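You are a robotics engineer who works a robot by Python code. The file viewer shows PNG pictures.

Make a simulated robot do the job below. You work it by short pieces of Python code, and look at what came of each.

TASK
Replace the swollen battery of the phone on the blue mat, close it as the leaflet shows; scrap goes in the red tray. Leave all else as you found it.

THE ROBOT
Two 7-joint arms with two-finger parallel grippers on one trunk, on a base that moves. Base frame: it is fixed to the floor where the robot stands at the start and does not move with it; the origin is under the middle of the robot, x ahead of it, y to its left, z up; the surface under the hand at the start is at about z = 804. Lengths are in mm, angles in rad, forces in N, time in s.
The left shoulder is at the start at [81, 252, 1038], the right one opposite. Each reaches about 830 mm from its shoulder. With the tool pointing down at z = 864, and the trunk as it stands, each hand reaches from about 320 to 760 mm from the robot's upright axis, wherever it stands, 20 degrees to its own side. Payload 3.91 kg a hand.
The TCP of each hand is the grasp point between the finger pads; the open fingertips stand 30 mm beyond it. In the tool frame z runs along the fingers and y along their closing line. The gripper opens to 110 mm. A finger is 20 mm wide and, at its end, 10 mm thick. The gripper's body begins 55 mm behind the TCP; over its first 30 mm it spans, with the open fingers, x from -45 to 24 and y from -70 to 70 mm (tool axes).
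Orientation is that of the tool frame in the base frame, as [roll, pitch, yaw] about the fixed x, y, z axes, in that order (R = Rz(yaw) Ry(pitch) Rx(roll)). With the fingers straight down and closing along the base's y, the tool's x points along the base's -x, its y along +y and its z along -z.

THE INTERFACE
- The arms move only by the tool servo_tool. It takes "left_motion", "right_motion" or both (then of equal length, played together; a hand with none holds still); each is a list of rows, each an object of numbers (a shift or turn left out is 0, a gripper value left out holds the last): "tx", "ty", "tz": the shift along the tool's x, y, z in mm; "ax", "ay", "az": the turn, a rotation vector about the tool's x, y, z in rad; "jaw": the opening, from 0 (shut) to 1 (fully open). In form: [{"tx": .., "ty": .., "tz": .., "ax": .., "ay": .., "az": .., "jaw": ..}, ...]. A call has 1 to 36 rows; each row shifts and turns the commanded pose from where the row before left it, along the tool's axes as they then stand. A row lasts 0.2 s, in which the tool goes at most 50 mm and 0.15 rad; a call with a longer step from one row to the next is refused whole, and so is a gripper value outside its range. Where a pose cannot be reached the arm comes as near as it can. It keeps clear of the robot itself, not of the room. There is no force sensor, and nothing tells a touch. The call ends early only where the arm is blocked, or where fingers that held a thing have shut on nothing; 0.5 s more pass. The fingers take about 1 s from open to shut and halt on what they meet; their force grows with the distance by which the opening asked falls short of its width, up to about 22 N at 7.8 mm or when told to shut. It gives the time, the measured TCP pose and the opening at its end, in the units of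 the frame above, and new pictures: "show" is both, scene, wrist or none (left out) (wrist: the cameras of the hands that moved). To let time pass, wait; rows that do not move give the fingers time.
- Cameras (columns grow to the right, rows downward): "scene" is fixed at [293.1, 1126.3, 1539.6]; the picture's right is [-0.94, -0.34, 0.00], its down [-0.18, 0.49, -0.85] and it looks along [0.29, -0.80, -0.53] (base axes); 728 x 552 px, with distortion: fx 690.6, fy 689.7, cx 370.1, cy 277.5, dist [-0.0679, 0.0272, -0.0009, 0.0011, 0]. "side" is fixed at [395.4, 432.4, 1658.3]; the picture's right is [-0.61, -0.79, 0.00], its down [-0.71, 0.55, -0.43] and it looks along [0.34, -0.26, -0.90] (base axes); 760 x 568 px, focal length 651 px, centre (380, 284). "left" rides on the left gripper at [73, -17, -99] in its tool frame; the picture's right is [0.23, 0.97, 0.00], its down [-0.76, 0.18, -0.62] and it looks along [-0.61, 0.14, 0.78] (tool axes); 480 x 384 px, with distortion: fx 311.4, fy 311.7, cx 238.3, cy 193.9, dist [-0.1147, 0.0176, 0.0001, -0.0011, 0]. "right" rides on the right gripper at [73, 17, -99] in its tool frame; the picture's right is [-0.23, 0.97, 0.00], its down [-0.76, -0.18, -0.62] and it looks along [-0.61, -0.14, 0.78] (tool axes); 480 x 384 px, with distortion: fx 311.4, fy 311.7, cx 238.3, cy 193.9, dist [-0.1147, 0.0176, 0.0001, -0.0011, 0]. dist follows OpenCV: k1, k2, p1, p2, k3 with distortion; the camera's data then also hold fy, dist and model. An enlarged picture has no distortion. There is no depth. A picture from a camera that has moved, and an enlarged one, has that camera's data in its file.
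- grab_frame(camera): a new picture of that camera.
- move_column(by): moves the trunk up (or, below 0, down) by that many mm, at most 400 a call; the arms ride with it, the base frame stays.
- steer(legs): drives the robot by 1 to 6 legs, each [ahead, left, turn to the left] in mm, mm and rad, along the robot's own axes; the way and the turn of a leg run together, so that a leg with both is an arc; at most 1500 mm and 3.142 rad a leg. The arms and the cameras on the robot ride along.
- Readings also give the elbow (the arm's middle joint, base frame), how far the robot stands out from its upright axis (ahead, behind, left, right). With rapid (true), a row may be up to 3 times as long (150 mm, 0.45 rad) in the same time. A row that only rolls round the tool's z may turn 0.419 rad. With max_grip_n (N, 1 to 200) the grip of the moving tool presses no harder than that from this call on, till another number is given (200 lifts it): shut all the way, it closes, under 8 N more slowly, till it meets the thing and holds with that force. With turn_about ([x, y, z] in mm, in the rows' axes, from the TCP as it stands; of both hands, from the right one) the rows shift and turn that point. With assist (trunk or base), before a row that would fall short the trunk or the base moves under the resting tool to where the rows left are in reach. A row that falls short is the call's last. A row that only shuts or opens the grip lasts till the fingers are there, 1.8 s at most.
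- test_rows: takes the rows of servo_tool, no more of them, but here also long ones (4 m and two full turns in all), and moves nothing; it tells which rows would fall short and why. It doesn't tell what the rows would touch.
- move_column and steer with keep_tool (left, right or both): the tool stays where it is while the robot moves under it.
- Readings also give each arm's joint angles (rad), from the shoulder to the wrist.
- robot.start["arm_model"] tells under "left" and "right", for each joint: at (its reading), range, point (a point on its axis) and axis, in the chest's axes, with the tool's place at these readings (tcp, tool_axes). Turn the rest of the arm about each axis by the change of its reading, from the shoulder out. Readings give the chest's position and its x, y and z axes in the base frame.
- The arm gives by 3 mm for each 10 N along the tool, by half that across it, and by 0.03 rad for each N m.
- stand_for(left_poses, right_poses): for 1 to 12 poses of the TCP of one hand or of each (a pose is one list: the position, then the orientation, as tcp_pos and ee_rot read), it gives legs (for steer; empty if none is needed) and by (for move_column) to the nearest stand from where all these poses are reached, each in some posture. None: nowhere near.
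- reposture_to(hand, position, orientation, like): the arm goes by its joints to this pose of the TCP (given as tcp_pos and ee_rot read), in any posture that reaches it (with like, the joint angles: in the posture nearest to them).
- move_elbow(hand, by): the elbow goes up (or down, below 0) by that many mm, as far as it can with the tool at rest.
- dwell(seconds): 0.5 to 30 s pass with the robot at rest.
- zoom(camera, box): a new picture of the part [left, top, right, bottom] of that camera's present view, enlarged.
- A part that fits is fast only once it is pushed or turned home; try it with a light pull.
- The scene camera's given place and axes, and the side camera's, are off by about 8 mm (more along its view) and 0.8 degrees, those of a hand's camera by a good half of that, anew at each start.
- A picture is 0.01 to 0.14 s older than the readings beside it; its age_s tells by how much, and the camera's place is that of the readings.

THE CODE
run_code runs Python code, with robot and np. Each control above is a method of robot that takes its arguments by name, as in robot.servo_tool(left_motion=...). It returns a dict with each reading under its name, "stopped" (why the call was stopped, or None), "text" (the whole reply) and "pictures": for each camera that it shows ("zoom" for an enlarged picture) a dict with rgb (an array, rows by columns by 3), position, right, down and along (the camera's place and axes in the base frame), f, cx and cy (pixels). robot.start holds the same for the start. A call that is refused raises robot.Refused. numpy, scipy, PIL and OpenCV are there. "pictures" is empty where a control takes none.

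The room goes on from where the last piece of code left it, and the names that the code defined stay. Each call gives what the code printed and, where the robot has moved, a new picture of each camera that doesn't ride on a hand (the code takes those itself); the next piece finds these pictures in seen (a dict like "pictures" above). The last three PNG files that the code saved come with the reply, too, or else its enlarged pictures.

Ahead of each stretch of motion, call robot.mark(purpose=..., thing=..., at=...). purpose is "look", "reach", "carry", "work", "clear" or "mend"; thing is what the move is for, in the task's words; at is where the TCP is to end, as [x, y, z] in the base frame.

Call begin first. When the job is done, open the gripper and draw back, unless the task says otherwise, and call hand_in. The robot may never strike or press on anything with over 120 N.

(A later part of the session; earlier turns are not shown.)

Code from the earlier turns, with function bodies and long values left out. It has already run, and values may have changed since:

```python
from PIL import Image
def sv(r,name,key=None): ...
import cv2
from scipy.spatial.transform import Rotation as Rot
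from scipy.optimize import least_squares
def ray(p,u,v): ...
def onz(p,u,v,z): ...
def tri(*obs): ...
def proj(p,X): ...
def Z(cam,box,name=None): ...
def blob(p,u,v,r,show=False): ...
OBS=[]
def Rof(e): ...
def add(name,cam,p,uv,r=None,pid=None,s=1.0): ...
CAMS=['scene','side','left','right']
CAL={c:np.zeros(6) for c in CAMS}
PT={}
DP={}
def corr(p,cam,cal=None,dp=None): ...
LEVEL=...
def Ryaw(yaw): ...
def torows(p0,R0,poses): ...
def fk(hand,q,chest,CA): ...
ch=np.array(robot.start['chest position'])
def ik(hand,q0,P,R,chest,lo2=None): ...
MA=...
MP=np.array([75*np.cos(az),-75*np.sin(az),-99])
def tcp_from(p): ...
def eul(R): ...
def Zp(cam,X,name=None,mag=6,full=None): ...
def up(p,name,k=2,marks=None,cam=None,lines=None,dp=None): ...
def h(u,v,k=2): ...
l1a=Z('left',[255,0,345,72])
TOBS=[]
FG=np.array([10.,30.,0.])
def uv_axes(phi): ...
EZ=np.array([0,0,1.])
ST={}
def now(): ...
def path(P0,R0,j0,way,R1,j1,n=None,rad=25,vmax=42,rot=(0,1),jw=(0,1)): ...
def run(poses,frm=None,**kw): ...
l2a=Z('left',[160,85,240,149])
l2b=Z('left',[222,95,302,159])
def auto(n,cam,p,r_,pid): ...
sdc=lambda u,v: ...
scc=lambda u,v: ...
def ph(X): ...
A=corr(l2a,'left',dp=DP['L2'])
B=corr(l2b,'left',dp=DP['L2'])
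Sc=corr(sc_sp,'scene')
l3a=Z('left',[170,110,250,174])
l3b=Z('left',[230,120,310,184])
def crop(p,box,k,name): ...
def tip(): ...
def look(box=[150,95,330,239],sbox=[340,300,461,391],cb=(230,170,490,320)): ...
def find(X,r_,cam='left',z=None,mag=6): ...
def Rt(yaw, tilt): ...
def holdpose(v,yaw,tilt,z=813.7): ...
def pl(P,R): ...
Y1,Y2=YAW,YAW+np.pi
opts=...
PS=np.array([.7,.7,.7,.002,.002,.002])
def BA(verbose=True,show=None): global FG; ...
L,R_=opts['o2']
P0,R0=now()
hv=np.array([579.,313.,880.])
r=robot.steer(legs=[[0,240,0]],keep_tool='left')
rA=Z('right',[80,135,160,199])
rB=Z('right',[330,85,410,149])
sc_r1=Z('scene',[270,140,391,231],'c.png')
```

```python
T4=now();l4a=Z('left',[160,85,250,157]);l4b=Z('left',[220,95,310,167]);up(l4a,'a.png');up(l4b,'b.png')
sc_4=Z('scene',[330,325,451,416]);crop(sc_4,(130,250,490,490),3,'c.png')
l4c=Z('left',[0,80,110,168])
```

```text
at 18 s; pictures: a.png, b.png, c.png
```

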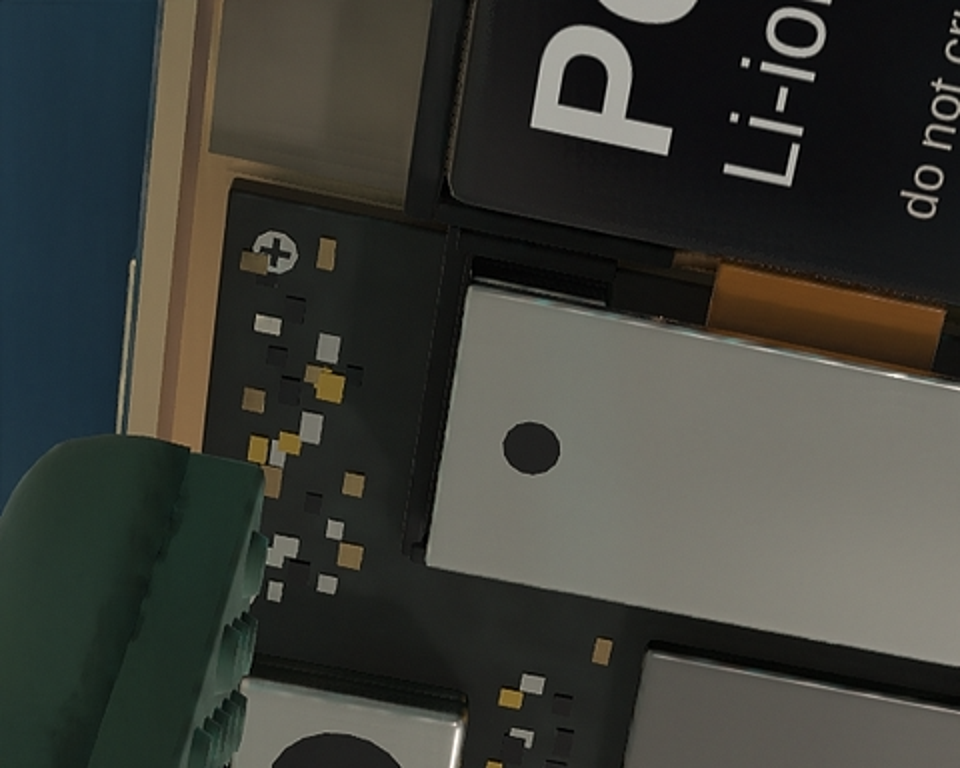

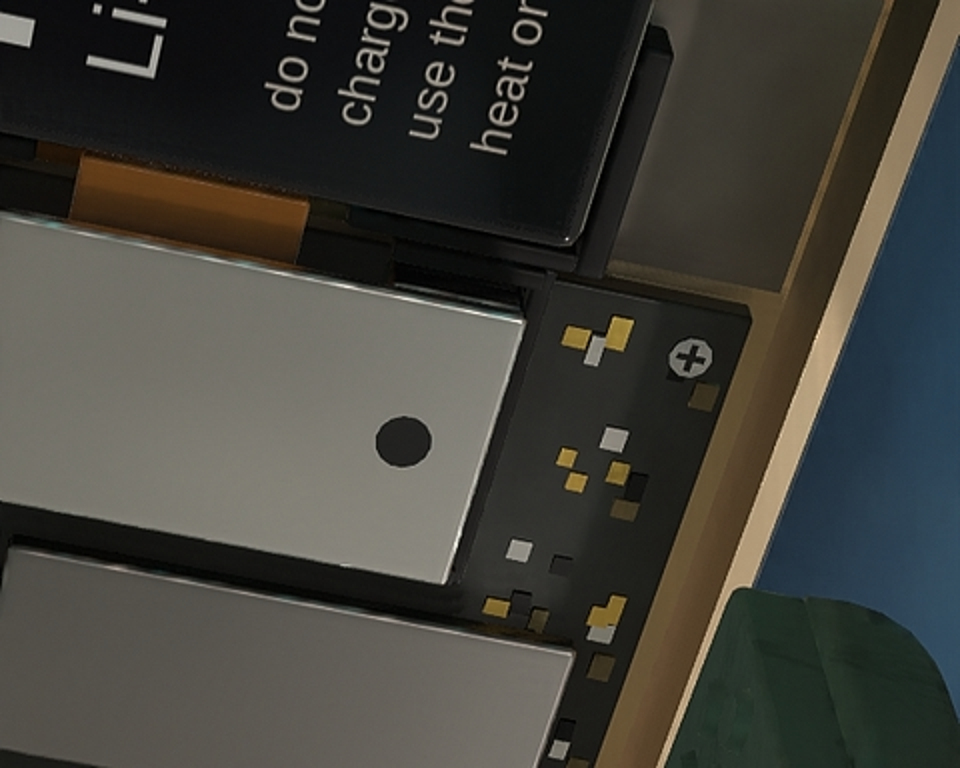

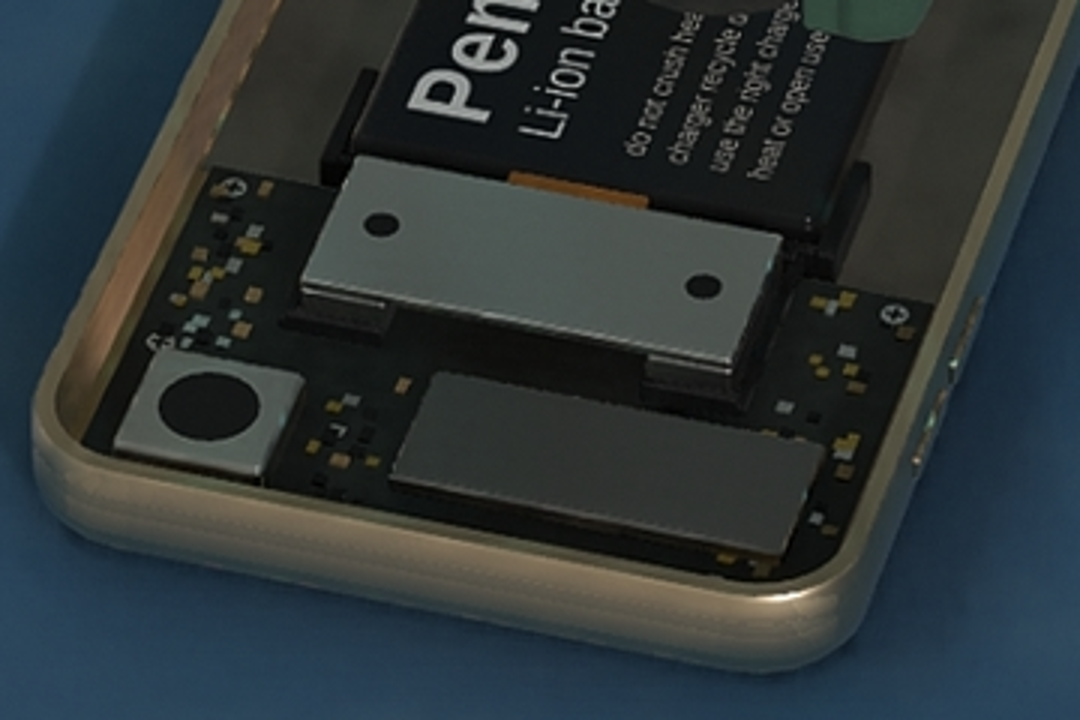

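```python
from scipy.ndimage import map_coordinates,gaussian_filter
def Rz(a): return Rot.from_rotvec([0,0,a]).as_matrix()
d=(PT['hole1']+PT['hole2'])/2-PT['spk'];PHI0=np.arctan2(-d[0],d[1]);O0=np.r_[PT['spk'][:2],0];print(PHI0)
OBJ={'phone':(O0.copy(),Rz(PHI0)),'world':(np.zeros(3),np.eye(3))}
def toobj(o,X): P,R=OBJ[o] if isinstance(o,str) else o;return (np.array(X)-P)@R
def tow(o,x): P,R=OBJ[o] if isinstance(o,str) else o;return np.array(x,float)@R.T+P
PH={n:toobj('phone',PT[n]) for n in ['hole1','hole2','spk','cam','screwA','screwB','smd1','smd2','sp1','sp2','sp3','sp4','otri']};print(PH)
PH0=OBJ['phone']
MAr=np.diag([1,-1,1])@MA@np.diag([-1,1,1]);MPr=MP*[1,-1,1]
def tcpof(p,hand,dp=None):
    A=np.c_[p['right'],p['down'],p['along']];U_,_,Vt=np.linalg.svd(A);R=U_@Vt@(MA if hand=='left' else MAr).T;C=np.array(p['position'])
    if dp is not None: R=Rot.from_rotvec(dp[3:]).as_matrix()@R;C=C+dp[:3]
    return C-R@(MP if hand=='left' else MPr),R
FLAT=np.array([10,10,.03,1e-4,1e-4,.1]);FREE=np.array([10,10,10,.1,.1,.1])
def solve(obs,free,verbose=False):
    # obs: (obj, xyz in obj, cam, pic, u, v, sigma, name)
    hands=sorted({o[2] for o in obs}&{'left','right'});objs=list(free)
    ctr={k:tow(k,np.mean([o[1] for o in obs if o[0]==k] or [np.zeros(3)],0)) for k in objs}
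    def un(x):
        dp={hd:x[6*i:6*i+6] for i,hd in enumerate(hands)};ob=dict(OBJ)
        for i,k in enumerate(objs):
            y=x[6*(i+len(hands)):][:6];Q=Rot.from_rotvec(y[3:]).as_matrix();P,R=OBJ[k];ob[k]=(ctr[k]+y[:3]+Q@(P-ctr[k]),Q@R)
        return dp,ob
    sig=np.concatenate([PS*1.2]*len(hands)+[free[k] for k in objs])
    def f(x):
        dp,ob=un(x);C={}
        for o in obs:
            if id(o[3]) not in C: C[id(o[3])]=corr(o[3],o[2],dp=dp.get(o[2]))
        return np.r_[np.concatenate([(proj(C[id(o[3])],tow(ob[o[0]],o[1]))[0]-o[4:6])/o[6] for o in obs]),x/sig]
    s=least_squares(f,np.zeros(len(sig)),x_scale=sig);s=least_squares(f,s.x,x_scale=sig,loss='soft_l1',f_scale=2)
    dp,ob=un(s.x);OBJ.update(ob);res=s.fun[:2*len(obs)].reshape(-1,2)
    print('solve n',len(obs),'rms %.2f'%np.sqrt((res**2).mean()),{k:np.r_[v[:3],v[3:]*1000] for k,v in dp.items()},[(o[7],o[2],r) for o,r in zip(obs,res) if verbose or abs(r).max()>3])
    for hd in hands:
        p=[o[3] for o in obs if o[2]==hd][0];H[hd]=tcpof(p,hd,dp[hd]);HD[hd]=dp[hd]
    return dp
H={};HD={}
def bl(p,uv,r_): b=blob(p,*uv,r_);return blob(p,*b,r_)
s4=lambda u,v:((u+.5)/3-.5+130,(v+.5)/3-.5+250)
ob=[('phone',PH['screwB'],'left',l4a,*h(275,252),1,'B'),('phone',PH['hole1'],'left',l4a,*bl(l4a,h(531,448),15),1,'h1'),('phone',PH['screwA'],'left',l4b,*h(690,358),1,'A'),('phone',PH['hole2'],'left',l4b,*bl(l4b,h(403,441),15),1,'h2'),
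('phone',PH['hole1'],'scene',sc_4,*bl(sc_4,s4(381,224),6),.4,'h1'),('phone',PH['hole2'],'scene',sc_4,*bl(sc_4,s4(703,287),6),.4,'h2'),('phone',PH['screwA'],'scene',sc_4,*s4(894,314),.6,'A'),
('phone',PH['spk'],'scene',sc_4,*bl(sc_4,proj(corr(sc_4,'scene'),PT['spk']-[0,1,0])[0],7),.4,'spk')]
solve(ob,{'phone':FLAT},True);print(OBJ['phone'][0],eul(OBJ['phone'][1]));PH4=OBJ['phone'];dp4=HD['left']
A=corr(l4a,'left',dp=dp4);B=corr(l4b,'left',dp=dp4);Sc=corr(sc_4,'scene')
for n,q,uv,z in [('rim+ out',A,(153,120),813.7),('rim+ in',A,(188,120),813.7),('rim- in',B,(845,300),813.7),('rim- out',B,(877,300),813.7),('cov',A,(468,282),813),('cov',A,(424,567),813),('cov',B,(528,319),813),('cov',B,(446,585),813),('bat',A,(446,190),811.3),('bat',B,(578,240),811.3),('tab',A,(720,264),810.5),('tab',A,(946,308),810.5)]: print(n,toobj('phone',onz(q,*h(*uv),z)))
for n,q,a,b in [('shield',B,(575,651),(826,445)),('shield',A,(646,649),(436,371)),('bguide',B,(675,55),(872,165)),('cguide',B,(558,275),(803,262)),('cguide',A,(403,552),(281,315)),('cam',A,(467,703),(305,375)),('floor',B,(780,292),(913,297))]:
    X,e=tri((q,*h(*a)),(Sc,*s4(*b)));print(n,toobj('phone',X),e)
LM={}
def ortho(q,pose,c,hw,res):
    xs=np.arange(-round(hw[0]/res),round(hw[0]/res)+1)*res;ys=np.arange(-round(hw[1]/res),round(hw[1]/res)+1)*res
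    gx,gy=np.meshgrid(xs,ys);X=tow(pose,np.c_[gx.ravel()+c[0],gy.ravel()+c[1],np.full(gx.size,c[2])]);uv=proj(q,X)
    Hh,W,_=q['rgb'].shape;ok=((uv>=0)&(uv<[W-1,Hh-1])).all(1).mean()
    return np.stack([map_coordinates(q['rgb'][...,k].astype(np.float32),[uv[:,1],uv[:,0]],order=1).reshape(gx.shape) for k in range(3)],-1),ok
def mklm(name,obj,q,pose,c,hw): 
    im,ok=ortho(q,pose,np.array(c,float),hw,.1);LM[name]=(obj,np.array(c,float),np.array(hw,float),im)
    if ok<1: print('partial',name,ok)
A2=corr(l2a,'left',dp=DP['L2']);B2=corr(l2b,'left',dp=DP['L2'])
mklm('pA','phone',B,PH4,[-29,99.5,808.5],[4.5,3]);mklm('pB','phone',A,PH4,[29.5,100,808.5],[3.7,4])
mklm('pA2','phone',B,PH4,[-28.5,107.5,808.5],[4,4]);mklm('pB2','phone',A,PH4,[28,108,808.5],[3.5,4])
mklm('pA3','phone',B,PH4,[-27.5,115.5,808.5],[5.2,3.3]);mklm('pM','phone',A,PH4,[10.5,126,808.5],[3.5,4])
mklm('sB','phone',A2,PH0,[25,-3.5,808.05],[6,4.3]);mklm('sB2','phone',A2,PH0,[27,2.8,808.05],[5,3.5]);mklm('sA','phone',B2,PH0,[-25,-4,808.05],[6,3]);mklm('sA2','phone',B2,PH0,[-25,2,808.05],[6,4])
def mont(names,fn):
    W=sum(LM[n][3].shape[1]+4 for n in names);Hh=max(LM[n][3].shape[0] for n in names);M=np.zeros((Hh,W,3),np.uint8);x=0
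    for n in names: im=LM[n][3];M[:im.shape[0],x:x+im.shape[1]]=im;x+=im.shape[1]+4
    Image.fromarray(M).save(fn)
mont(list(LM),'a.png')
```

```text
0.06659124531469557
{'hole1': array([ 14.93, 105.14, 813.06]), 'hole2': array([-14.93, 105.12, 813.05]), 'spk': array([  0.  ,   0.  , 813.41]), 'cam': array([ 22.9 , 131.53, 811.88]), 'screwA': array([-31.06,  98.71, 808.52]), 'screwB': array([ 30.89,  98.67, 808.52]), 'smd1': array([ 20.37,  -6.9 , 808.09]), 'smd2': array([-19.68,  -4.06, 808.03]), 'sp1': array([ 10.92,  -5.01, 813.39]), 'sp2': array([ 10.93,   4.98, 813.42]), 'sp3': array([-10.98,   4.94, 813.42]), 'sp4': array([-10.94,  -5.06, 813.4 ]), 'otri': array([-15.43,  17.4 , 811.54])}
Traceback (most recent call last):
  File "code29", line 42, in <module>
    ('phone',PH['spk'],'scene',sc_4,*bl(sc_4,proj(corr(sc_4,'scene'),PT['spk']-[0,1,0])[0],7),.4,'spk')]
    ^^^^^^^^^^^^^^^^^^^^^^^^^^^^^^^^^^^^^^^^^^^^^^^^^^^^^^^^^^^^^^^^^^^^^^^^^^^^^^^^^^^^^^^^^^^^^^^^^^^
TypeError: Value after * must be an iterable, not NoneType
at 18 s; pictures: none, as the robot has not moved
```

```python
ob=[('phone',PH['screwB'],'left',l4a,*h(275,252),1,'B'),('phone',PH['hole1'],'left',l4a,*bl(l4a,h(531,448),15),1,'h1'),('phone',PH['screwA'],'left',l4b,*h(690,358),1,'A'),('phone',PH['hole2'],'left',l4b,*bl(l4b,h(403,441),15),1,'h2'),
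('phone',PH['hole1'],'scene',sc_4,*bl(sc_4,s4(381,224),6),.4,'h1'),('phone',PH['hole2'],'scene',sc_4,*bl(sc_4,s4(703,287),6),.4,'h2'),('phone',PH['screwA'],'scene',sc_4,*s4(894,314),.6,'A')]
solve(ob,{'phone':FLAT},True);print(OBJ['phone'][0],eul(OBJ['phone'][1]));PH4=OBJ['phone'];dp4=HD['left']
A=corr(l4a,'left',dp=dp4);B=corr(l4b,'left',dp=dp4);Sc=corr(sc_4,'scene')
for n,q,uv,z in [('rim+ out',A,(153,120),813.7),('rim+ in',A,(188,120),813.7),('rim- in',B,(845,300),813.7),('rim- out',B,(877,300),813.7),('cov',A,(468,282),813),('cov',A,(424,567),813),('cov',B,(528,319),813),('cov',B,(446,585),813),('bat',A,(446,190),811.3),('bat',B,(578,240),811.3),('tab',A,(720,264),810.5),('tab',A,(946,308),810.5)]: print(n,toobj('phone',onz(q,*h(*uv),z)))
for n,q,a,b in [('shield',B,(575,651),(826,445)),('shield',A,(646,649),(436,371)),('bguide',B,(675,55),(872,165)),('cguide',B,(558,275),(803,262)),('cguide',A,(403,552),(281,315)),('cam',A,(467,703),(305,375)),('floor',B,(780,292),(913,297))]:
    X,e=tri((q,*h(*a)),(Sc,*s4(*b)));print(n,toobj('phone',X),e)
LM={}
def ortho(q,pose,c,hw,res):
    xs=np.arange(-round(hw[0]/res),round(hw[0]/res)+1)*res;ys=np.arange(-round(hw[1]/res),round(hw[1]/res)+1)*res
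    gx,gy=np.meshgrid(xs,ys);X=tow(pose,np.c_[gx.ravel()+c[0],gy.ravel()+c[1],np.full(gx.size,c[2])]);uv=proj(q,X)
    Hh,W,_=q['rgb'].shape;ok=((uv>=0)&(uv<[W-1,Hh-1])).all(1).mean()
    return np.stack([map_coordinates(q['rgb'][...,k].astype(np.float32),[uv[:,1],uv[:,0]],order=1).reshape(gx.shape) for k in range(3)],-1),ok
def mklm(name,obj,q,pose,c,hw): 
    im,ok=ortho(q,pose,np.array(c,float),hw,.1);LM[name]=(obj,np.array(c,float),np.array(hw,float),im)
    if ok<1: print('partial',name,ok)
A2=corr(l2a,'left',dp=DP['L2']);B2=corr(l2b,'left',dp=DP['L2'])
mklm('pA','phone',B,PH4,[-29,99.5,808.5],[4.5,3]);mklm('pB','phone',A,PH4,[29.5,100,808.5],[3.7,4])
mklm('pA2','phone',B,PH4,[-28.5,107.5,808.5],[4,4]);mklm('pB2','phone',A,PH4,[28,108,808.5],[3.5,4])
mklm('pA3','phone',B,PH4,[-27.5,115.5,808.5],[5.2,3.3]);mklm('pM','phone',A,PH4,[10.5,126,808.5],[3.5,4])
mklm('sB','phone',A2,PH0,[25,-3.5,808.05],[6,4.3]);mklm('sB2','phone',A2,PH0,[27,2.8,808.05],[5,3.5]);mklm('sA','phone',B2,PH0,[-25,-4,808.05],[6,3]);mklm('sA2','phone',B2,PH0,[-25,2,808.05],[6,4])
def mont(names,fn):
    W=sum(LM[n][3].shape[1]+4 for n in names);Hh=max(LM[n][3].shape[0] for n in names);M=np.zeros((Hh,W,3),np.uint8);x=0
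    for n in names: im=LM[n][3];M[:im.shape[0],x:x+im.shape[1]]=im;x+=im.shape[1]+4
    Image.fromarray(M).save(fn)
mont(list(LM),'a.png');Image.fromarray(sc_4['rgb']).save('b.png')
```

```text
solve n 7 rms 0.66 {'left': array([ 0.07, -2.1 ,  1.76, -1.12,  0.75, -0.13])} [('B', 'left', array([-0.62,  0.15])), ('h1', 'left', array([-0.25, -0.42])), ('A', 'left', array([1.61, 0.8 ])), ('h2', 'left', array([-0.33, -0.53])), ('h1', 'scene', array([-0.46,  0.25])), ('h2', 'scene', array([-0.28,  0.19])), ('A', 'scene', array([ 1.15, -0.25]))]
[585.9  209.05   0.  ] [-3.1416, -0.0, 0.0666]
rim+ out [ 37.5   90.26 813.7 ]
rim+ in [ 35.68  89.86 813.7 ]
rim- in [-36.84  91.01 813.7 ]
rim- out [-38.59  90.63 813.7 ]
cov [ 19.85  96.05 813.  ]
cov [ 19.85 114.11 813.  ]
cov [-19.95  96.22 813.  ]
cov [-19.93 113.96 813.  ]
bat [ 21.82  91.81 811.3 ]
bat [-21.73  91.75 811.3 ]
tab [  6.32  93.16 810.5 ]
tab [ -6.6   93.02 810.5 ]
shield [-29.77 118.68 809.66] [0.09792038529123859, 0.09792038529141504]
shield [  5.88 118.75 809.53] [0.08602580318721638, 0.08602580318737436]
bguide [-24.19  80.94 809.67] [0.003864741424374819, 0.0038647414243803656]
cguide [-21.59  94.99 809.19] [0.1007599534132451, 0.10075995341305947]
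cguide [ 21.23 115.35 809.48] [0.06219585673032746, 0.06219585673027773]
cam [ 16.18 124.03 810.93] [0.10949354209778012, 0.10949354209795333]
floor [-33.24  94.39 807.71] [1.6866633457539228, 1.6866633457539282]
partial pM 0.8723700226047644
at 18 s; pictures: a.png, b.png
```

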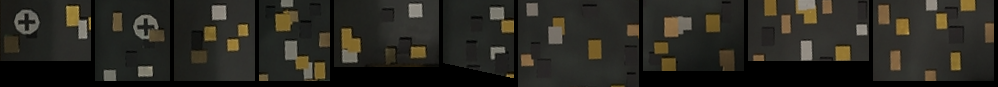

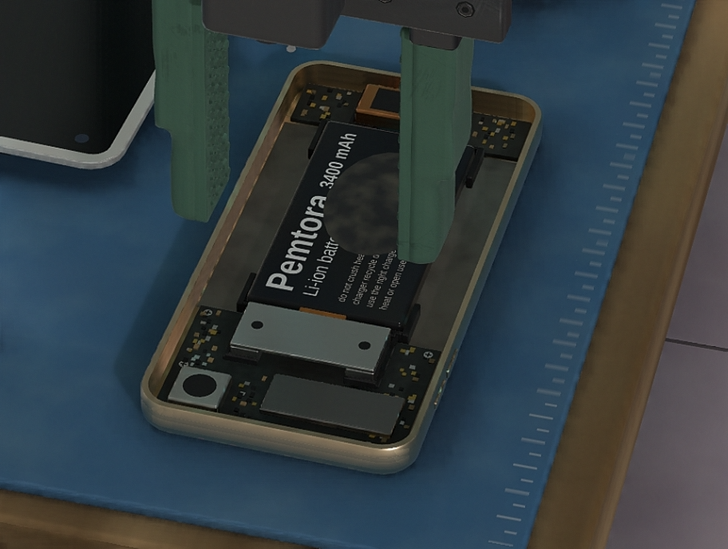

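```python
O=OBJ['phone'][0].copy();PHI=0.0666;YAW=-np.pi/2+PHI;U,V=uv_axes(PHI)
hp,hR=holdpose(30,YAW,-.76)
hv=hp-65*V+90*EZ
chs=np.array([297.9,66.7,1049.7])
q,e,el=ik('right',np.array([2.386,0.197,-1.433,1.328,1.75,-1.8,0]),hv,hR,chs);print(hv,q,e)
TR1=tcpof(rA,'right')
for sx,y,p,uv in [(1,-55,rA,(559,149)),(-1,-55,rA,(744,500)),(1,55,rB,(253,165)),(-1,55,rB,(254,580))]: TOBS.append((sx,y,'right',p,*h(*uv),2.0,'R1',TR1))
TOBS.append((-1,-55,'scene',sc_r1,419,295,2.0,'R1',TR1))
robot.mark(purpose='reach',thing='phone',at=[float(x) for x in hp])
pp=pl(hv,hR)
r=robot.reposture_to(hand='right',position=pp[:3],orientation=pp[3:],like=[float(x) for x in q]);print(r['text'])
r2=robot.grab_frame(camera='right')['pictures']['right'];up(r2,'a.png')
```

```text
[589.12 160.74 932.33] [ 1.97  0.33 -1.29  2.15  1.42 -1.1   0.17] 0.0014269618291518152
time_s: 23.0
left_tcp_pos: [580.4, 310.5, 879.1]
left_ee_rot: [-3.14, 0.003, -1.514]
left_opening: 50.7
left_joint angles: [0.134, 2.482, 0.391, 2.475, 1.97, -0.827, 2.78]
left_elbow: [461.4, 513.5, 1268.2]
right_tcp_pos: [588.9, 160.3, 931.8]
right_ee_rot: [3.14, 0.761, -1.507]
right_opening: 110.2
right_joint angles: [1.96, 0.314, -1.279, 2.143, 1.419, -1.112, 0.161]
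right_elbow: [630.6, -264.4, 981.4]
trunk travel left (down, up): [-299.0, 215.0]
robot x, y, heading: [234.4, 68.3, -0.007]
stands out: [463.0, 316.0, 522.0, 396.0]
chest position: [296.1, 67.6, 1048.9]
chest axes: [[0.8322, -0.0087, -0.5545], [0.0104, 0.9999, 0.0], [0.5544, -0.0057, 0.8322]]
at 23 s; pictures: scene, side, a.png
```

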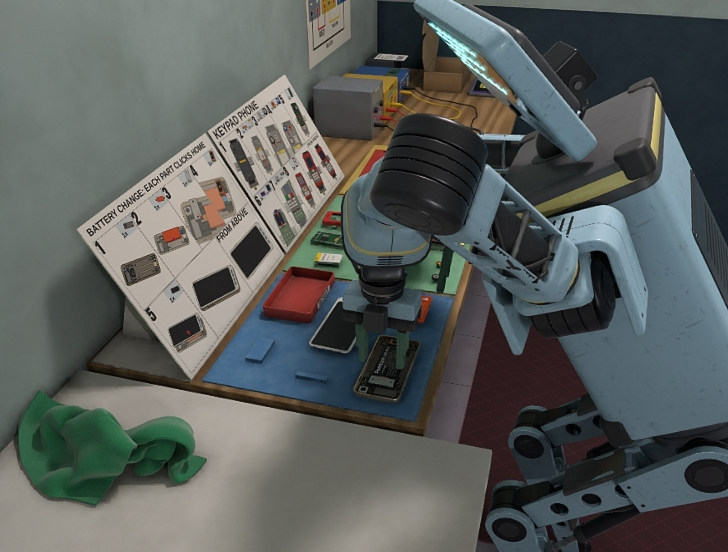

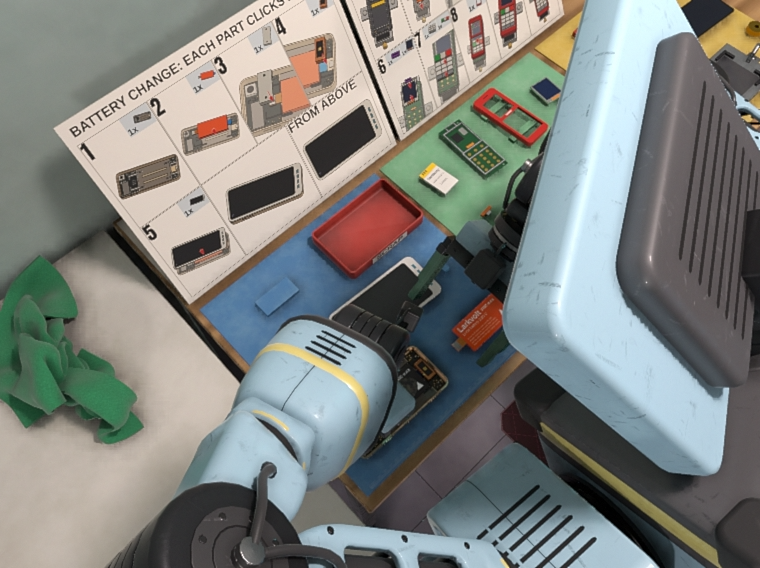

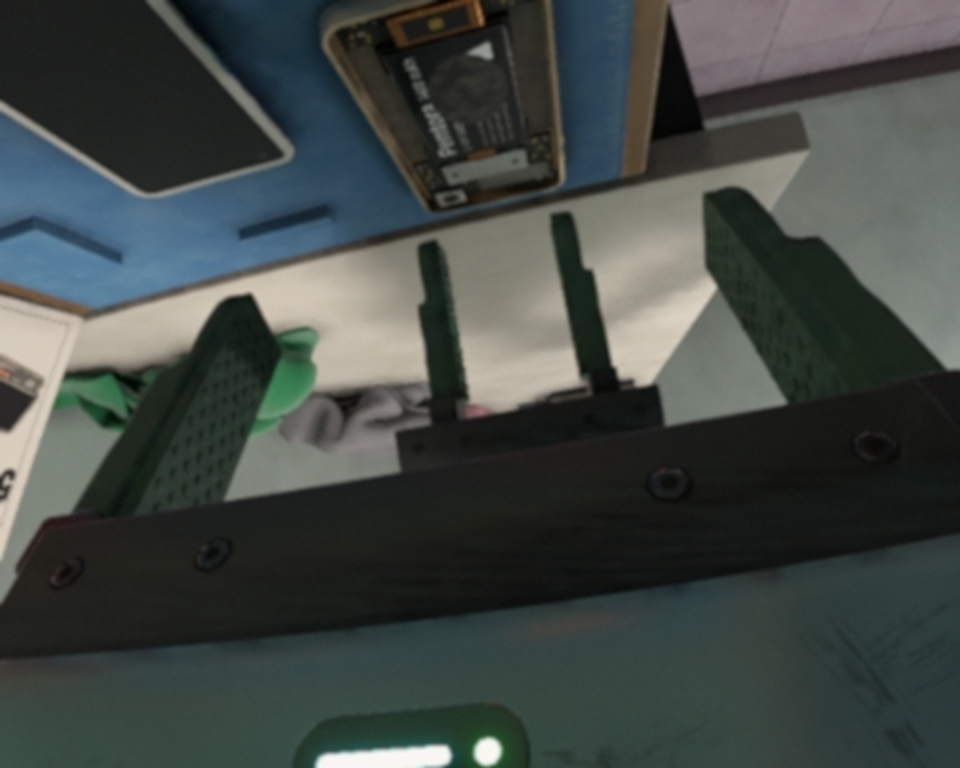

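```python
cal_keep={k:v.copy() for k,v in CAL.items()}
# right camera mount from its own fingertips and marks only
r2a=Z('right',[175,0,275,80]);r2b=Z('right',[200,55,290,127])
RO=[]
def calright():
    pids=sorted({o[0] for o in RO})
    def f(x):
        cal={'right':x[:6],'scene':CAL['scene'],'side':CAL['side']};dp={p:x[6+6*i:12+6*i] for i,p in enumerate(pids)};r=[]
        for sx,y,cam,p,u,v,s,pid,(TP,TR) in TOBS:
            if pid[0]!='R' or (cam!='right' and pid not in dp): continue
            X=TP+TR@[sx*FG[0],y+np.sign(y)*FG[2],FG[1]]
            if cam!='right': C=TP+TR@MPr;X=X+dp[pid][:3]+np.cross(dp[pid][3:],X-C)
            r.append((proj(corr(p,cam,cal),X)[0]-[u,v])/s)
        for pid,X,p,u,v,s in RO: r.append((proj(corr(p,'right',cal,dp[pid]),X)[0]-[u,v])/s)
        return np.concatenate(r+[x[:6]/(np.array([5,5,8,.008,.008,.008])*.55)]+[dp[p]/PS for p in pids])
    s=least_squares(f,np.r_[CAL['right'],np.zeros(6*len(pids))],x_scale='jac',loss='soft_l1',f_scale=2);CAL['right']=s.x[:6]
    print('right cal',s.x[:3],np.degrees(s.x[3:6]),'res',s.fun)
for o in OBS:
    if o[1]=='right': RO.append(('R0',PT[o[0]],o[2],o[3],o[4],max(1,o[5])))
calright()
def match(name,cam,p,dp=None,sr=3.5):
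    obj,c,hw,T=LM[name];q=corr(p,cam,dp=dp);im,ok=ortho(q,obj,c,hw+sr,.1)
    if ok<.6: return None
    J=proj(q,tow(obj,[c,c+[1,0,0],c+[0,1,0]]));sx,sy=1/np.linalg.norm(J[1:]-J[0],axis=1)/.1*(1.1 if cam=='right' else .45)
    T=gaussian_filter(T,(sy,sx,0));g=lambda a:gaussian_filter(a,(.8,.8,0))
    M=cv2.matchTemplate(g(im),g(T),cv2.TM_CCOEFF_NORMED);j,i=np.unravel_index(M.argmax(),M.shape)
    if not(0<j<M.shape[0]-1 and 0<i<M.shape[1]-1): return None
    sp=lambda a,b,c_:.5*(a-c_)/(a-2*b+c_-1e-12)
    off=np.array([i+sp(*M[j,i-1:i+2])-(M.shape[1]-1)/2,j+sp(*M[j-1:j+2,i])-(M.shape[0]-1)/2,0])*.1
    return (*proj(q,tow(obj,c+off))[0],float(M[j,i]),off)
def observe(cam,names,thr=.85,sr=3.5,quiet=True):
    full=robot.grab_frame(camera=cam)['pictures'][cam];Hh,W,_=full['rgb'].shape;pics=[];out=[];rep=[]
    for n in names:
        obj,c,hw,_=LM[n];X=tow(obj,c);qf=corr(full,cam)
        if (X-qf['position'])@qf['along']<20: continue
        u,v=proj(qf,X)[0]
        if not(4<u<W-4 and 4<v<Hh-4): continue
        cs=tow(obj,[c+[a*(hw[0]+2),b*(hw[1]+2),0] for a in(1,-1) for b in(1,-1)])
        for p in pics:
            uv=proj(corr(p,cam),cs)
            if (uv>0).all() and (uv<[W,Hh]).all(): break
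        else: p=Zp(cam,X,full=full,mag=6 if cam in('scene','side') else 4.5);pics.append(p)
        m=match(n,cam,p,sr=sr)
        if m: rep.append('%s:%.2f'%(n,m[2]))
        if m and m[2]>thr: out.append((obj,c,cam,p,m[0],m[1],.4 if cam in('scene','side') else .8,n))
    print(cam,' '.join(rep));return out
del LM['pM'];PHN=list(LM)
FIX=np.array([.05,.05,.02,1e-4,1e-4,5e-4])
def raw(hand): p=robot.grab_frame(camera=hand)['pictures'][hand];H[hand]=tcpof(p,hand);return H[hand]
JAW={'left':50,'right':110};TG={}
def go(left=None,right=None,**kw):
    a={};n=max(len(x) for x in(left,right) if x)
    for hd,ps in(('left',left),('right',right)):
        if ps: ps=ps+[ps[-1]]*(n-len(ps));a[hd+'_motion']=torows(*H[hd],ps);TG[hd]=ps[-1][:2]
    r=robot.servo_tool(**a,**kw);print('t',r['time_s'],'stopped',r['stopped'])
    for k in a:
        hd=k[:-7];P,R=raw(hd);JAW[hd]=r[hd+'_opening']
        print(hd,'P',P,'err',P-TG[hd][0],'mrad',1000*Rot.from_matrix(R@TG[hd][1].T).as_rotvec(),'jaw',JAW[hd],'q',r[hd+'_joint angles'])
    return r
def tst(left=None,right=None):
    a={};n=max(len(x) for x in(left,right) if x)
    for hd,ps in(('left',left),('right',right)):
        if ps: a[hd+'_motion']=torows(*H[hd],ps+[ps[-1]]*(n-len(ps)))
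    t=robot.test_rows(**a)['text'];print(n,t);return 'every row' in t
def rel(hd,o='phone'):
    P,R=H[hd];t=toobj(o,P+R@[0,0,30]);print(hd,'tip in',o,t,'rot mrad',1000*Rot.from_matrix(OBJ[o][1].T@R@Ryaw(-np.pi/2).T).as_rotvec());return t
solve(observe('left',PHN)+observe('scene',PHN),{'phone':FLAT});rel('left');print(OBJ['phone'][0],eul(OBJ['phone'][1]))
raw('right')
lt=tow('phone',[0,105.1,847.5]);rt=hp+4*EZ
L=path(*H['left'],50,[lt],Ryaw(YAW),46,n=8);R_=path(*H['right'],110,[rt+35*EZ-30*V,rt],hR,65,n=8,jw=(0,.8))
if tst(L,R_):
    robot.mark(purpose='reach',thing='phone and its metal cover',at=[float(x) for x in hp])
    r=go(L,R_)
    solve(observe('left',PHN)+observe('scene',PHN),{'phone':FLAT});rel('left')
    up(Z('left',[120,0,360,192]),'a.png');up(Z('right',[130,60,370,252]),'b.png');Z('scene',[330,315,451,406],'c.png')
```

```text
right cal [ 0.01  5.39 -3.85] [0.13 0.03 0.28] res [-0.31 -0.89  0.39  0.06 -0.13 -0.04  0.19  1.28  0.32 -0.87  0.5  -0.37 -0.24  0.22  0.26 -0.87 -0.66  0.49  0.    1.96 -0.87  0.53  0.11  1.09 -0.93 -0.21
 -0.18 -0.24  0.82  0.54]
left pA:0.98 pB:0.99 pA2:0.99 pB2:0.99 pA3:0.99
scene pA:0.88 pB:0.93 pA2:0.91 pB2:0.95 pA3:0.67 sB:0.90 sB2:0.83 sA:0.94 sA2:0.90
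solve n 12 rms 0.32 {'left': array([ 0.48, -0.65,  0.97, -0.24, -0.16, -0.61])} []
left tip in phone [  0.75 100.66 849.39] rot mrad [ 2.42  2.2  -9.19]
[585.64 209.2    0.  ] [3.1416, -0.0, 0.0654]
8 every row is in reach
t 24.9 stopped None
left P [579.56 314.49 844.75] err [ 0.78  0.41 -2.75] mrad [ 5.07 -0.57 -2.9 ] jaw 47.5 q [-0.023, 2.384, 0.45, 2.482, 1.763, -0.885, 2.918]
right P [586.11 223.5  846.23] err [ 1.31 -2.1  -0.1 ] mrad [-0.91  0.69  1.35] jaw 64.4 q [1.827, 0.15, -1.442, 1.981, 1.19, -1.014, 0.154]
left pA:0.95 pB:0.51 pA2:0.47 pB2:0.35 pA3:0.67
scene pA:0.35 pB:0.34 pA2:0.66 pB2:0.75 pA3:0.54 sA:0.10
solve n 1 rms 0.00 {'left': array([-0.01,  0.01,  0.  ,  0.01,  0.01,  0.  ])} []
left tip in phone [  0.02 106.39 814.76] rot mrad [ 5.04 -0.89 -1.68]
at 25 s; pictures: scene, side, a.png, b.png, c.png
```

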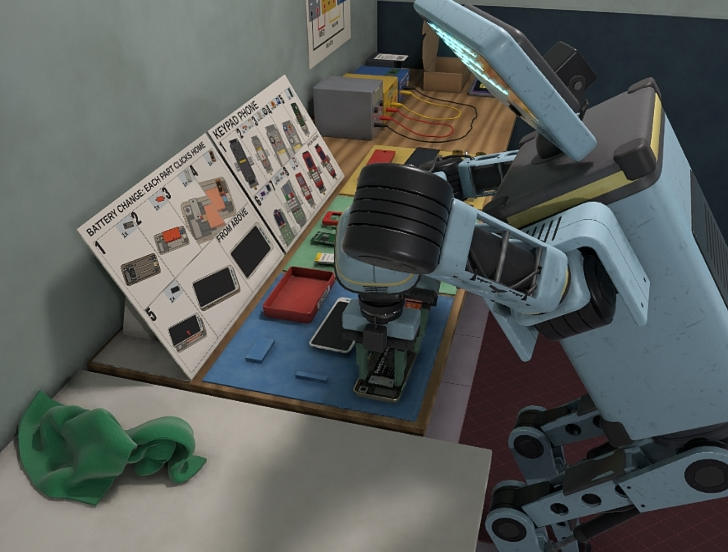

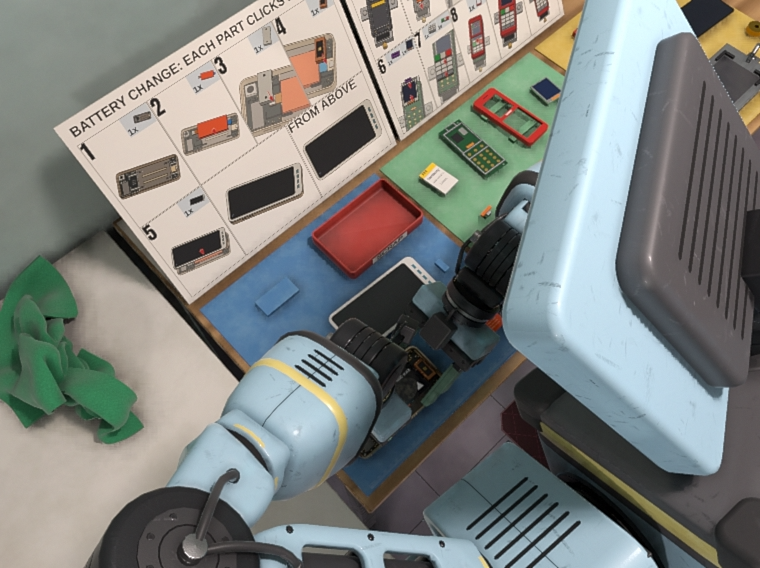

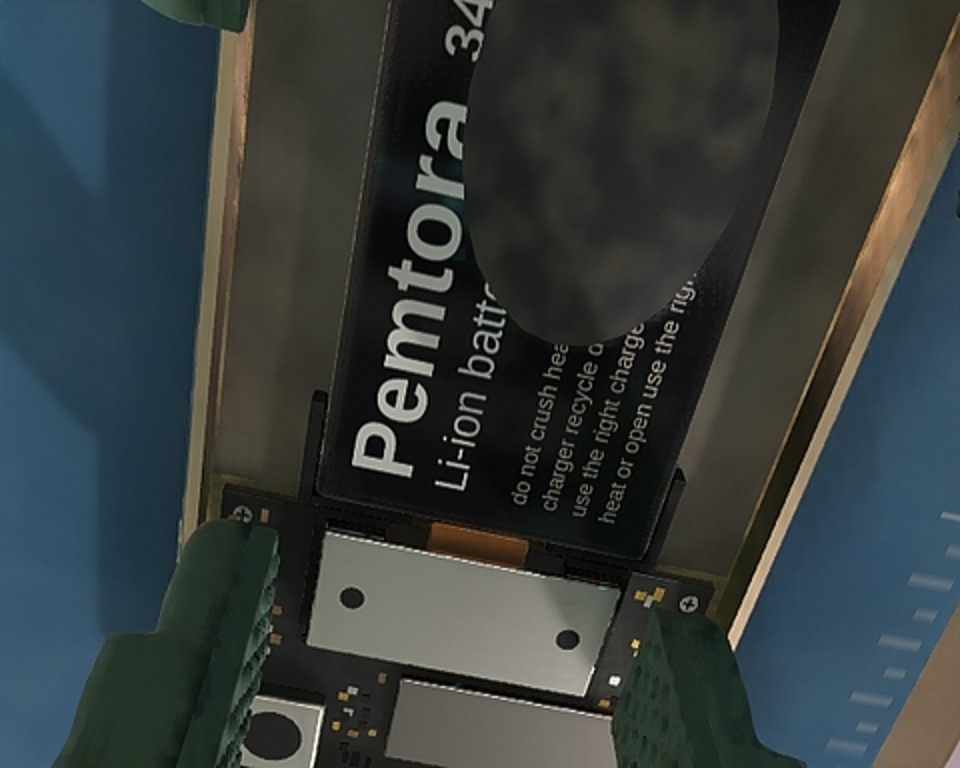

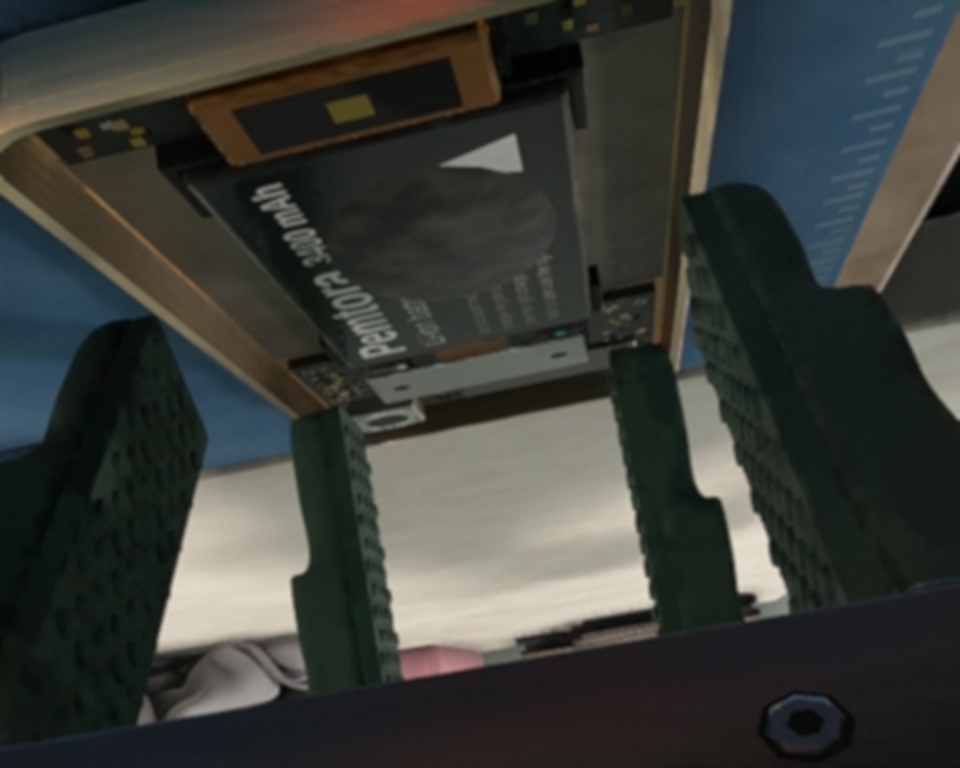

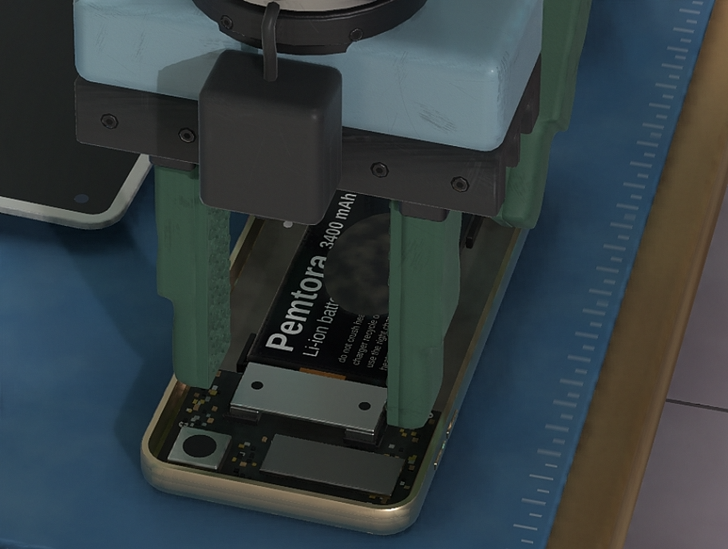

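```python
def sub(pose,x): return (tow(pose,x),pose[1].copy())
SEAT={'cover':np.array([0,105.13,813.05]),'spk':np.array([0,0,813.41])}
for n,q in(('hole1',A),('hole2',B)):
    mklm(n+'p','phone',q,PH4,PH[n],[3.2,3.2]);mklm(n,'cover',q,sub(PH4,SEAT['cover']),PH[n]-SEAT['cover'],[3.2,3.2])
A3=corr(l3a,'left',dp=DP['L3']);B3=corr(l3b,'left',dp=DP['L3'])
for n,q,hw in(('spk',A3,[3.2,3.2]),('sp1',A3,[1.6,1.]),('sp2',A3,[1.6,1.]),('sp3',B3,[1.6,1.]),('sp4',B3,[1.6,1.])):
    mklm(n+'p','phone',q,PH0,PH[n],hw);mklm(n,'spk',q,sub(PH0,SEAT['spk']),PH[n]-SEAT['spk'],hw)
A1=corr(l1a,'left',dp=DP['L1'])
mklm('lens','phone',A1,PH0,PH['cam'],[5.5,5.5]);mklm('pM','phone',A1,PH0,[10.5,128,808.5],[4.2,5.5])
mklm('oP','phone',A,PH4,[12,82,811.5],[7,5]);mklm('oT','phone',B,PH4,[-10,84,811.5],[7,4])
PHN+=['lens','pM']
ob=observe('left',PHN+['hole1p','hole2p','oP','oT'])+observe('scene',PHN+['hole1p','hole2p','oP','oT'])
solve(ob,{'phone':FLAT});rel('left');print(OBJ['phone'][0],eul(OBJ['phone'][1]))
r3a=Z('right',[180,55,270,127]);r3b=Z('right',[210,115,300,187]);r3c=Z('right',[270,80,350,144]);r3d=Z('right',[135,115,215,179])
up(r3a,'a.png');up(r3b,'b.png')
Image.fromarray(np.hstack([r3d['rgb'],r3c['rgb']])).save('c.png')
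```

```text
partial oP 0.7950986588020504
partial oT 0.9365204447946764
left pA:0.95 pB:0.50 pA2:0.48 pB2:0.37 pA3:0.67 lens:0.77 pM:0.92 hole1p:0.99 hole2p:0.87 oP:0.79 oT:0.80
scene pA:0.32 pB:0.31 pA2:0.62 pB2:0.74 pA3:0.55 lens:0.94 pM:0.93 hole1p:0.99 hole2p:0.99 oP:0.80 oT:0.61
solve n 8 rms 0.58 {'left': array([ 0.14, -0.53,  2.21, -0.06,  0.58, -0.38])} []
left tip in phone [  0.84 105.14 816.97] rot mrad [ 5.01 -0.33 -4.31]
[585.94 209.16   0.  ] [3.1416, -0.0, 0.0676]
at 25 s; pictures: a.png, b.png, c.png
```

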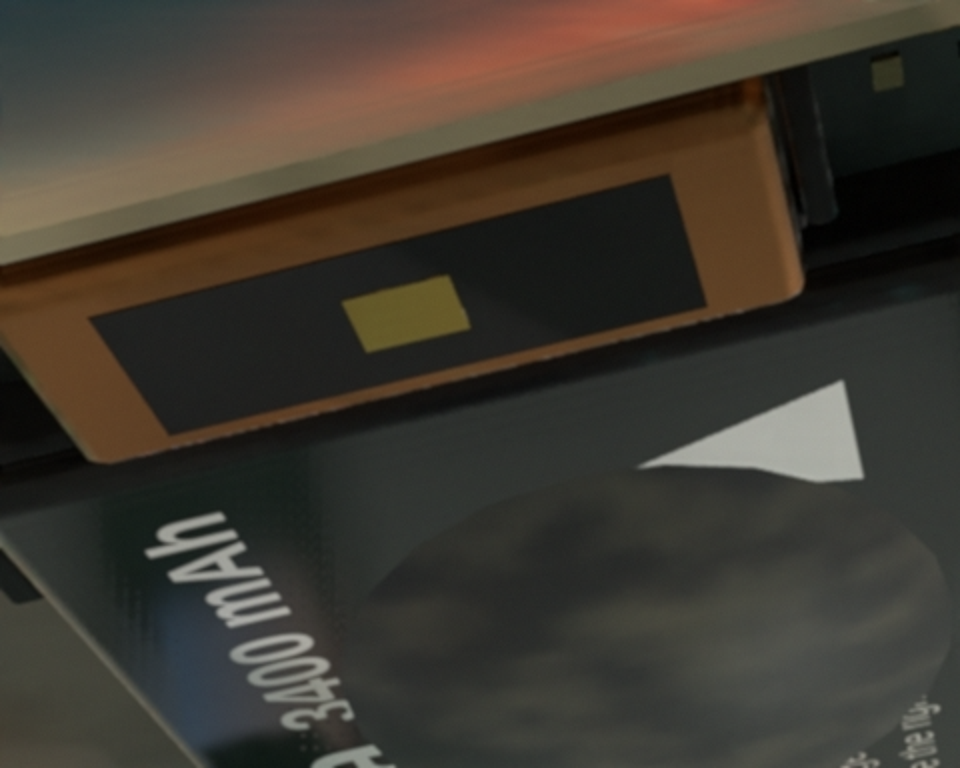

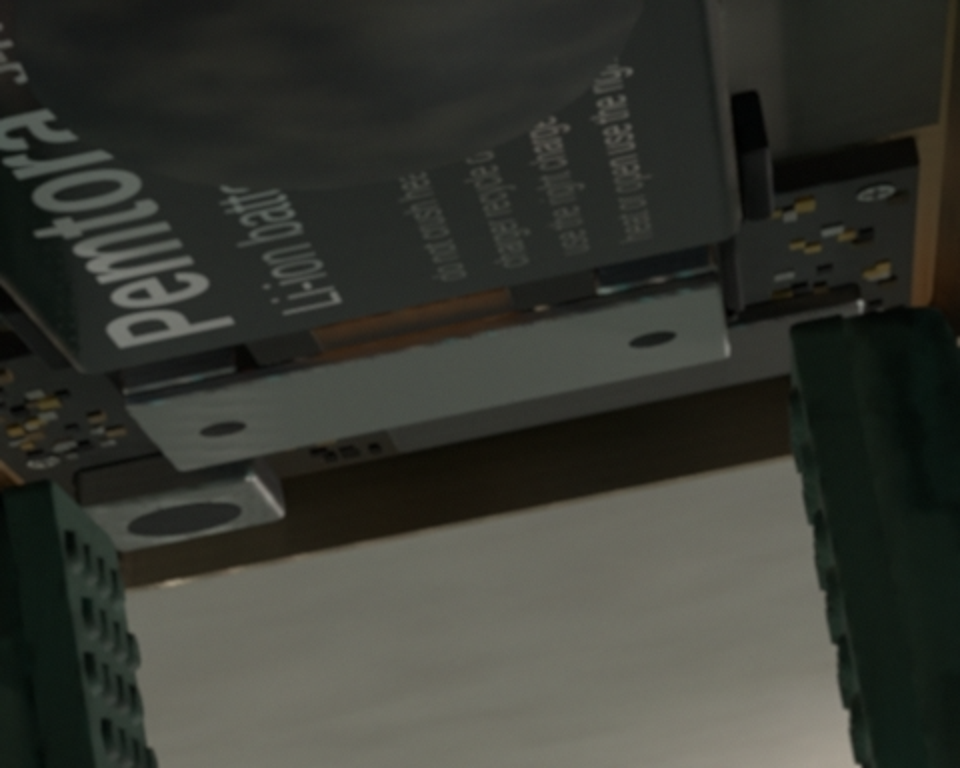

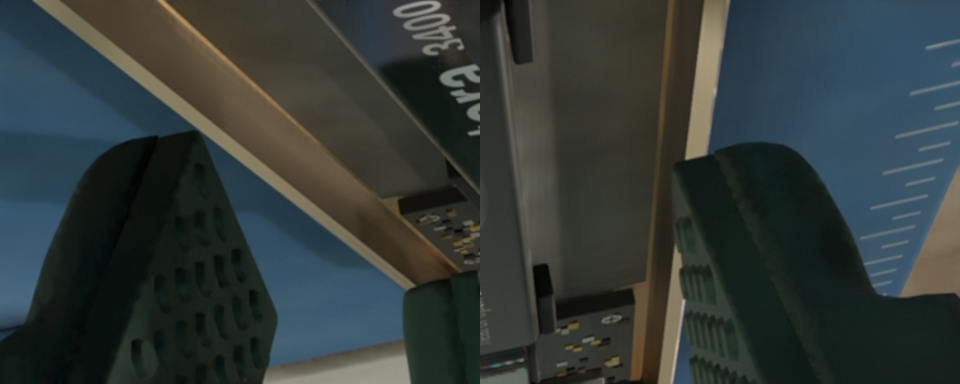

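```python
TR3=tcpof(r3a,'right')
for sx,y,p,uv in [(1,-32.2,r3d,(199,129)),(-1,-32.2,r3d,(278,319)),(1,32.2,r3c,(673-480,164))]: TOBS.append((sx,y,'right',p,*uv,2.0,'R3',TR3))
for n,p,uv in [('sp1',r3a,(88,318)),('sp2',r3a,(170,436)),('sp3',r3a,(708,306)),('sp4',r3a,(670,173)),('otri',r3a,(844,379)),('smd2',r3a,(887,73)),('hole1',r3b,(223,429)),('hole2',r3b,(653,339)),('screwA',r3b,(876,193))]: RO.append(('R3',tow('phone',PH[n]),p,*h(*uv),1.))
RO.append(('R3',tow('phone',PH['screwB']),r3d,428,218,1.))
calright()
for n,p in [('spkp',r2a),('sp1p',r2a),('sp3p',r2a),('sB2',r2a),('hole1p',r2b),('hole2p',r2b),('pA',r2b),('pB',r2b)]:
    m=match(n,'right',p,sr=6);print(n,m)
    if m and m[2]>.85: RO.append(('R2',tow('phone',LM[n][1]),p,m[0],m[1],1.))
calright()
ob=[('world',X,'right',p,u,v,s,'m') for pid,X,p,u,v,s in RO if pid=='R3']
solve(ob,{});rel('right')
P,R=H['right']
for y in(-32.2,32.2): print(toobj('phone',P+R@[10,y,30]))
C=corr(r3c,'right',dp=HD['right']);Dd=corr(r3d,'right',dp=HD['right'])
for z in(813.2,813.7,814.2): print(z,[toobj('phone',onz(q,*uv,z))[0].round(2) for q,uv in((C,(692-480,100)),(C,(717-480,100)),(Dd,(100,32)),(Dd,(100,51)))])
```

```text
right cal [-0.1   4.52 -3.87] [-0.18  0.08  0.28] res [ -0.85  -0.8    0.03  -0.1    0.13   0.29   0.21   1.43   0.67  -0.48   1.59  -0.05  -2.44   0.05   0.29  -0.89   0.41  -0.47  -0.24   0.15   0.39  -0.88
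  -0.69   0.37   0.22   0.07   0.15   0.05   0.38   0.58  -0.13   0.93  -0.46   0.34  -0.09 -39.85  -0.91  -0.76  -0.86  -0.33   1.32   0.88   0.52   0.76
  -0.04   1.64  -0.88  -0.71   0.32   1.13  -1.55  -0.15  -0.29  -0.2    1.33   0.65  -1.53  -1.41   1.58   1.33  -0.05   0.42]
spkp (np.float64(208.07140130067702), np.float64(62.69932772965285), 0.9906719326972961, array([2.08, 1.62, 0.  ]))
sp1p (np.float64(125.48102736884286), np.float64(57.81700436794699), 0.9867311716079712, array([1.99, 1.55, 0.  ]))
sp3p (np.float64(288.6916980027923), np.float64(65.67140080755962), 0.9838430285453796, array([2.04, 1.46, 0.  ]))
sB2 (np.float64(32.122588744220025), np.float64(92.65057237703604), 0.8610345125198364, array([2.01, 1.48, 0.  ]))
hole1p (np.float64(149.35055867850582), np.float64(176.9982879416866), 0.9928855299949646, array([2.03, 0.98, 0.  ]))
hole2p (np.float64(304.6866594602312), np.float64(139.45176453632826), 0.9900128245353699, array([2.16, 1.01, 0.  ]))
pA (np.float64(373.29527513771404), np.float64(82.73787596905322), 0.9593386650085449, array([2.17, 0.94, 0.  ]))
pB (np.float64(64.77402064361004), np.float64(159.71161315949666), 0.9662542343139648, array([1.93, 0.89, 0.  ]))
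right cal [-0.14  4.34 -4.  ] [-0.25  0.09  0.31] res [ -0.72  -0.69   0.19  -0.12  -0.16   0.32  -0.08   1.32   0.73  -0.37   1.67  -0.09  -2.64   0.1    0.25  -0.93   0.41  -0.5   -0.24   0.15   0.37  -0.89
  -0.69   0.35   0.18   0.16   0.11   0.12   0.4    0.6   -0.1    0.96  -0.44   0.33  -0.05 -39.88  -0.94  -0.82  -0.86  -0.43   1.32   0.75   0.47   0.71
   0.26  -0.77  -0.18  -0.21   0.21  -0.04  -0.05   0.06  -0.1    0.21   0.22  -0.07   0.21   0.22  -0.32   0.69  -0.05   1.58  -0.91  -1.01   0.38   1.24
  -1.72  -0.19  -0.34  -0.25   1.49   0.66  -2.15  -2.59  -0.19   0.32   0.57   0.54  -1.51  -1.16   1.76   0.75  -0.14   0.45]
solve n 10 rms 8.92 {'right': array([-1.07, -0.84,  1.25,  1.48, -0.42,  0.9 ])} [('m', 'right', array([ -0.1 , -39.79]))]
right tip in phone [ -0.11  34.24 825.93] rot mrad [760.59   0.68   1.08]
[ 32.09  27.04 819.03]
[-32.31  26.96 819.05]
813.2 [np.float64(-35.96), np.float64(-38.06), np.float64(36.42), np.float64(38.01)]
813.7 [np.float64(-35.8), np.float64(-37.88), np.float64(35.98), np.float64(37.56)]
814.2 [np.float64(-35.64), np.float64(-37.71), np.float64(35.55), np.float64(37.1)]
at 25 s; pictures: none, as the robot has not moved
```

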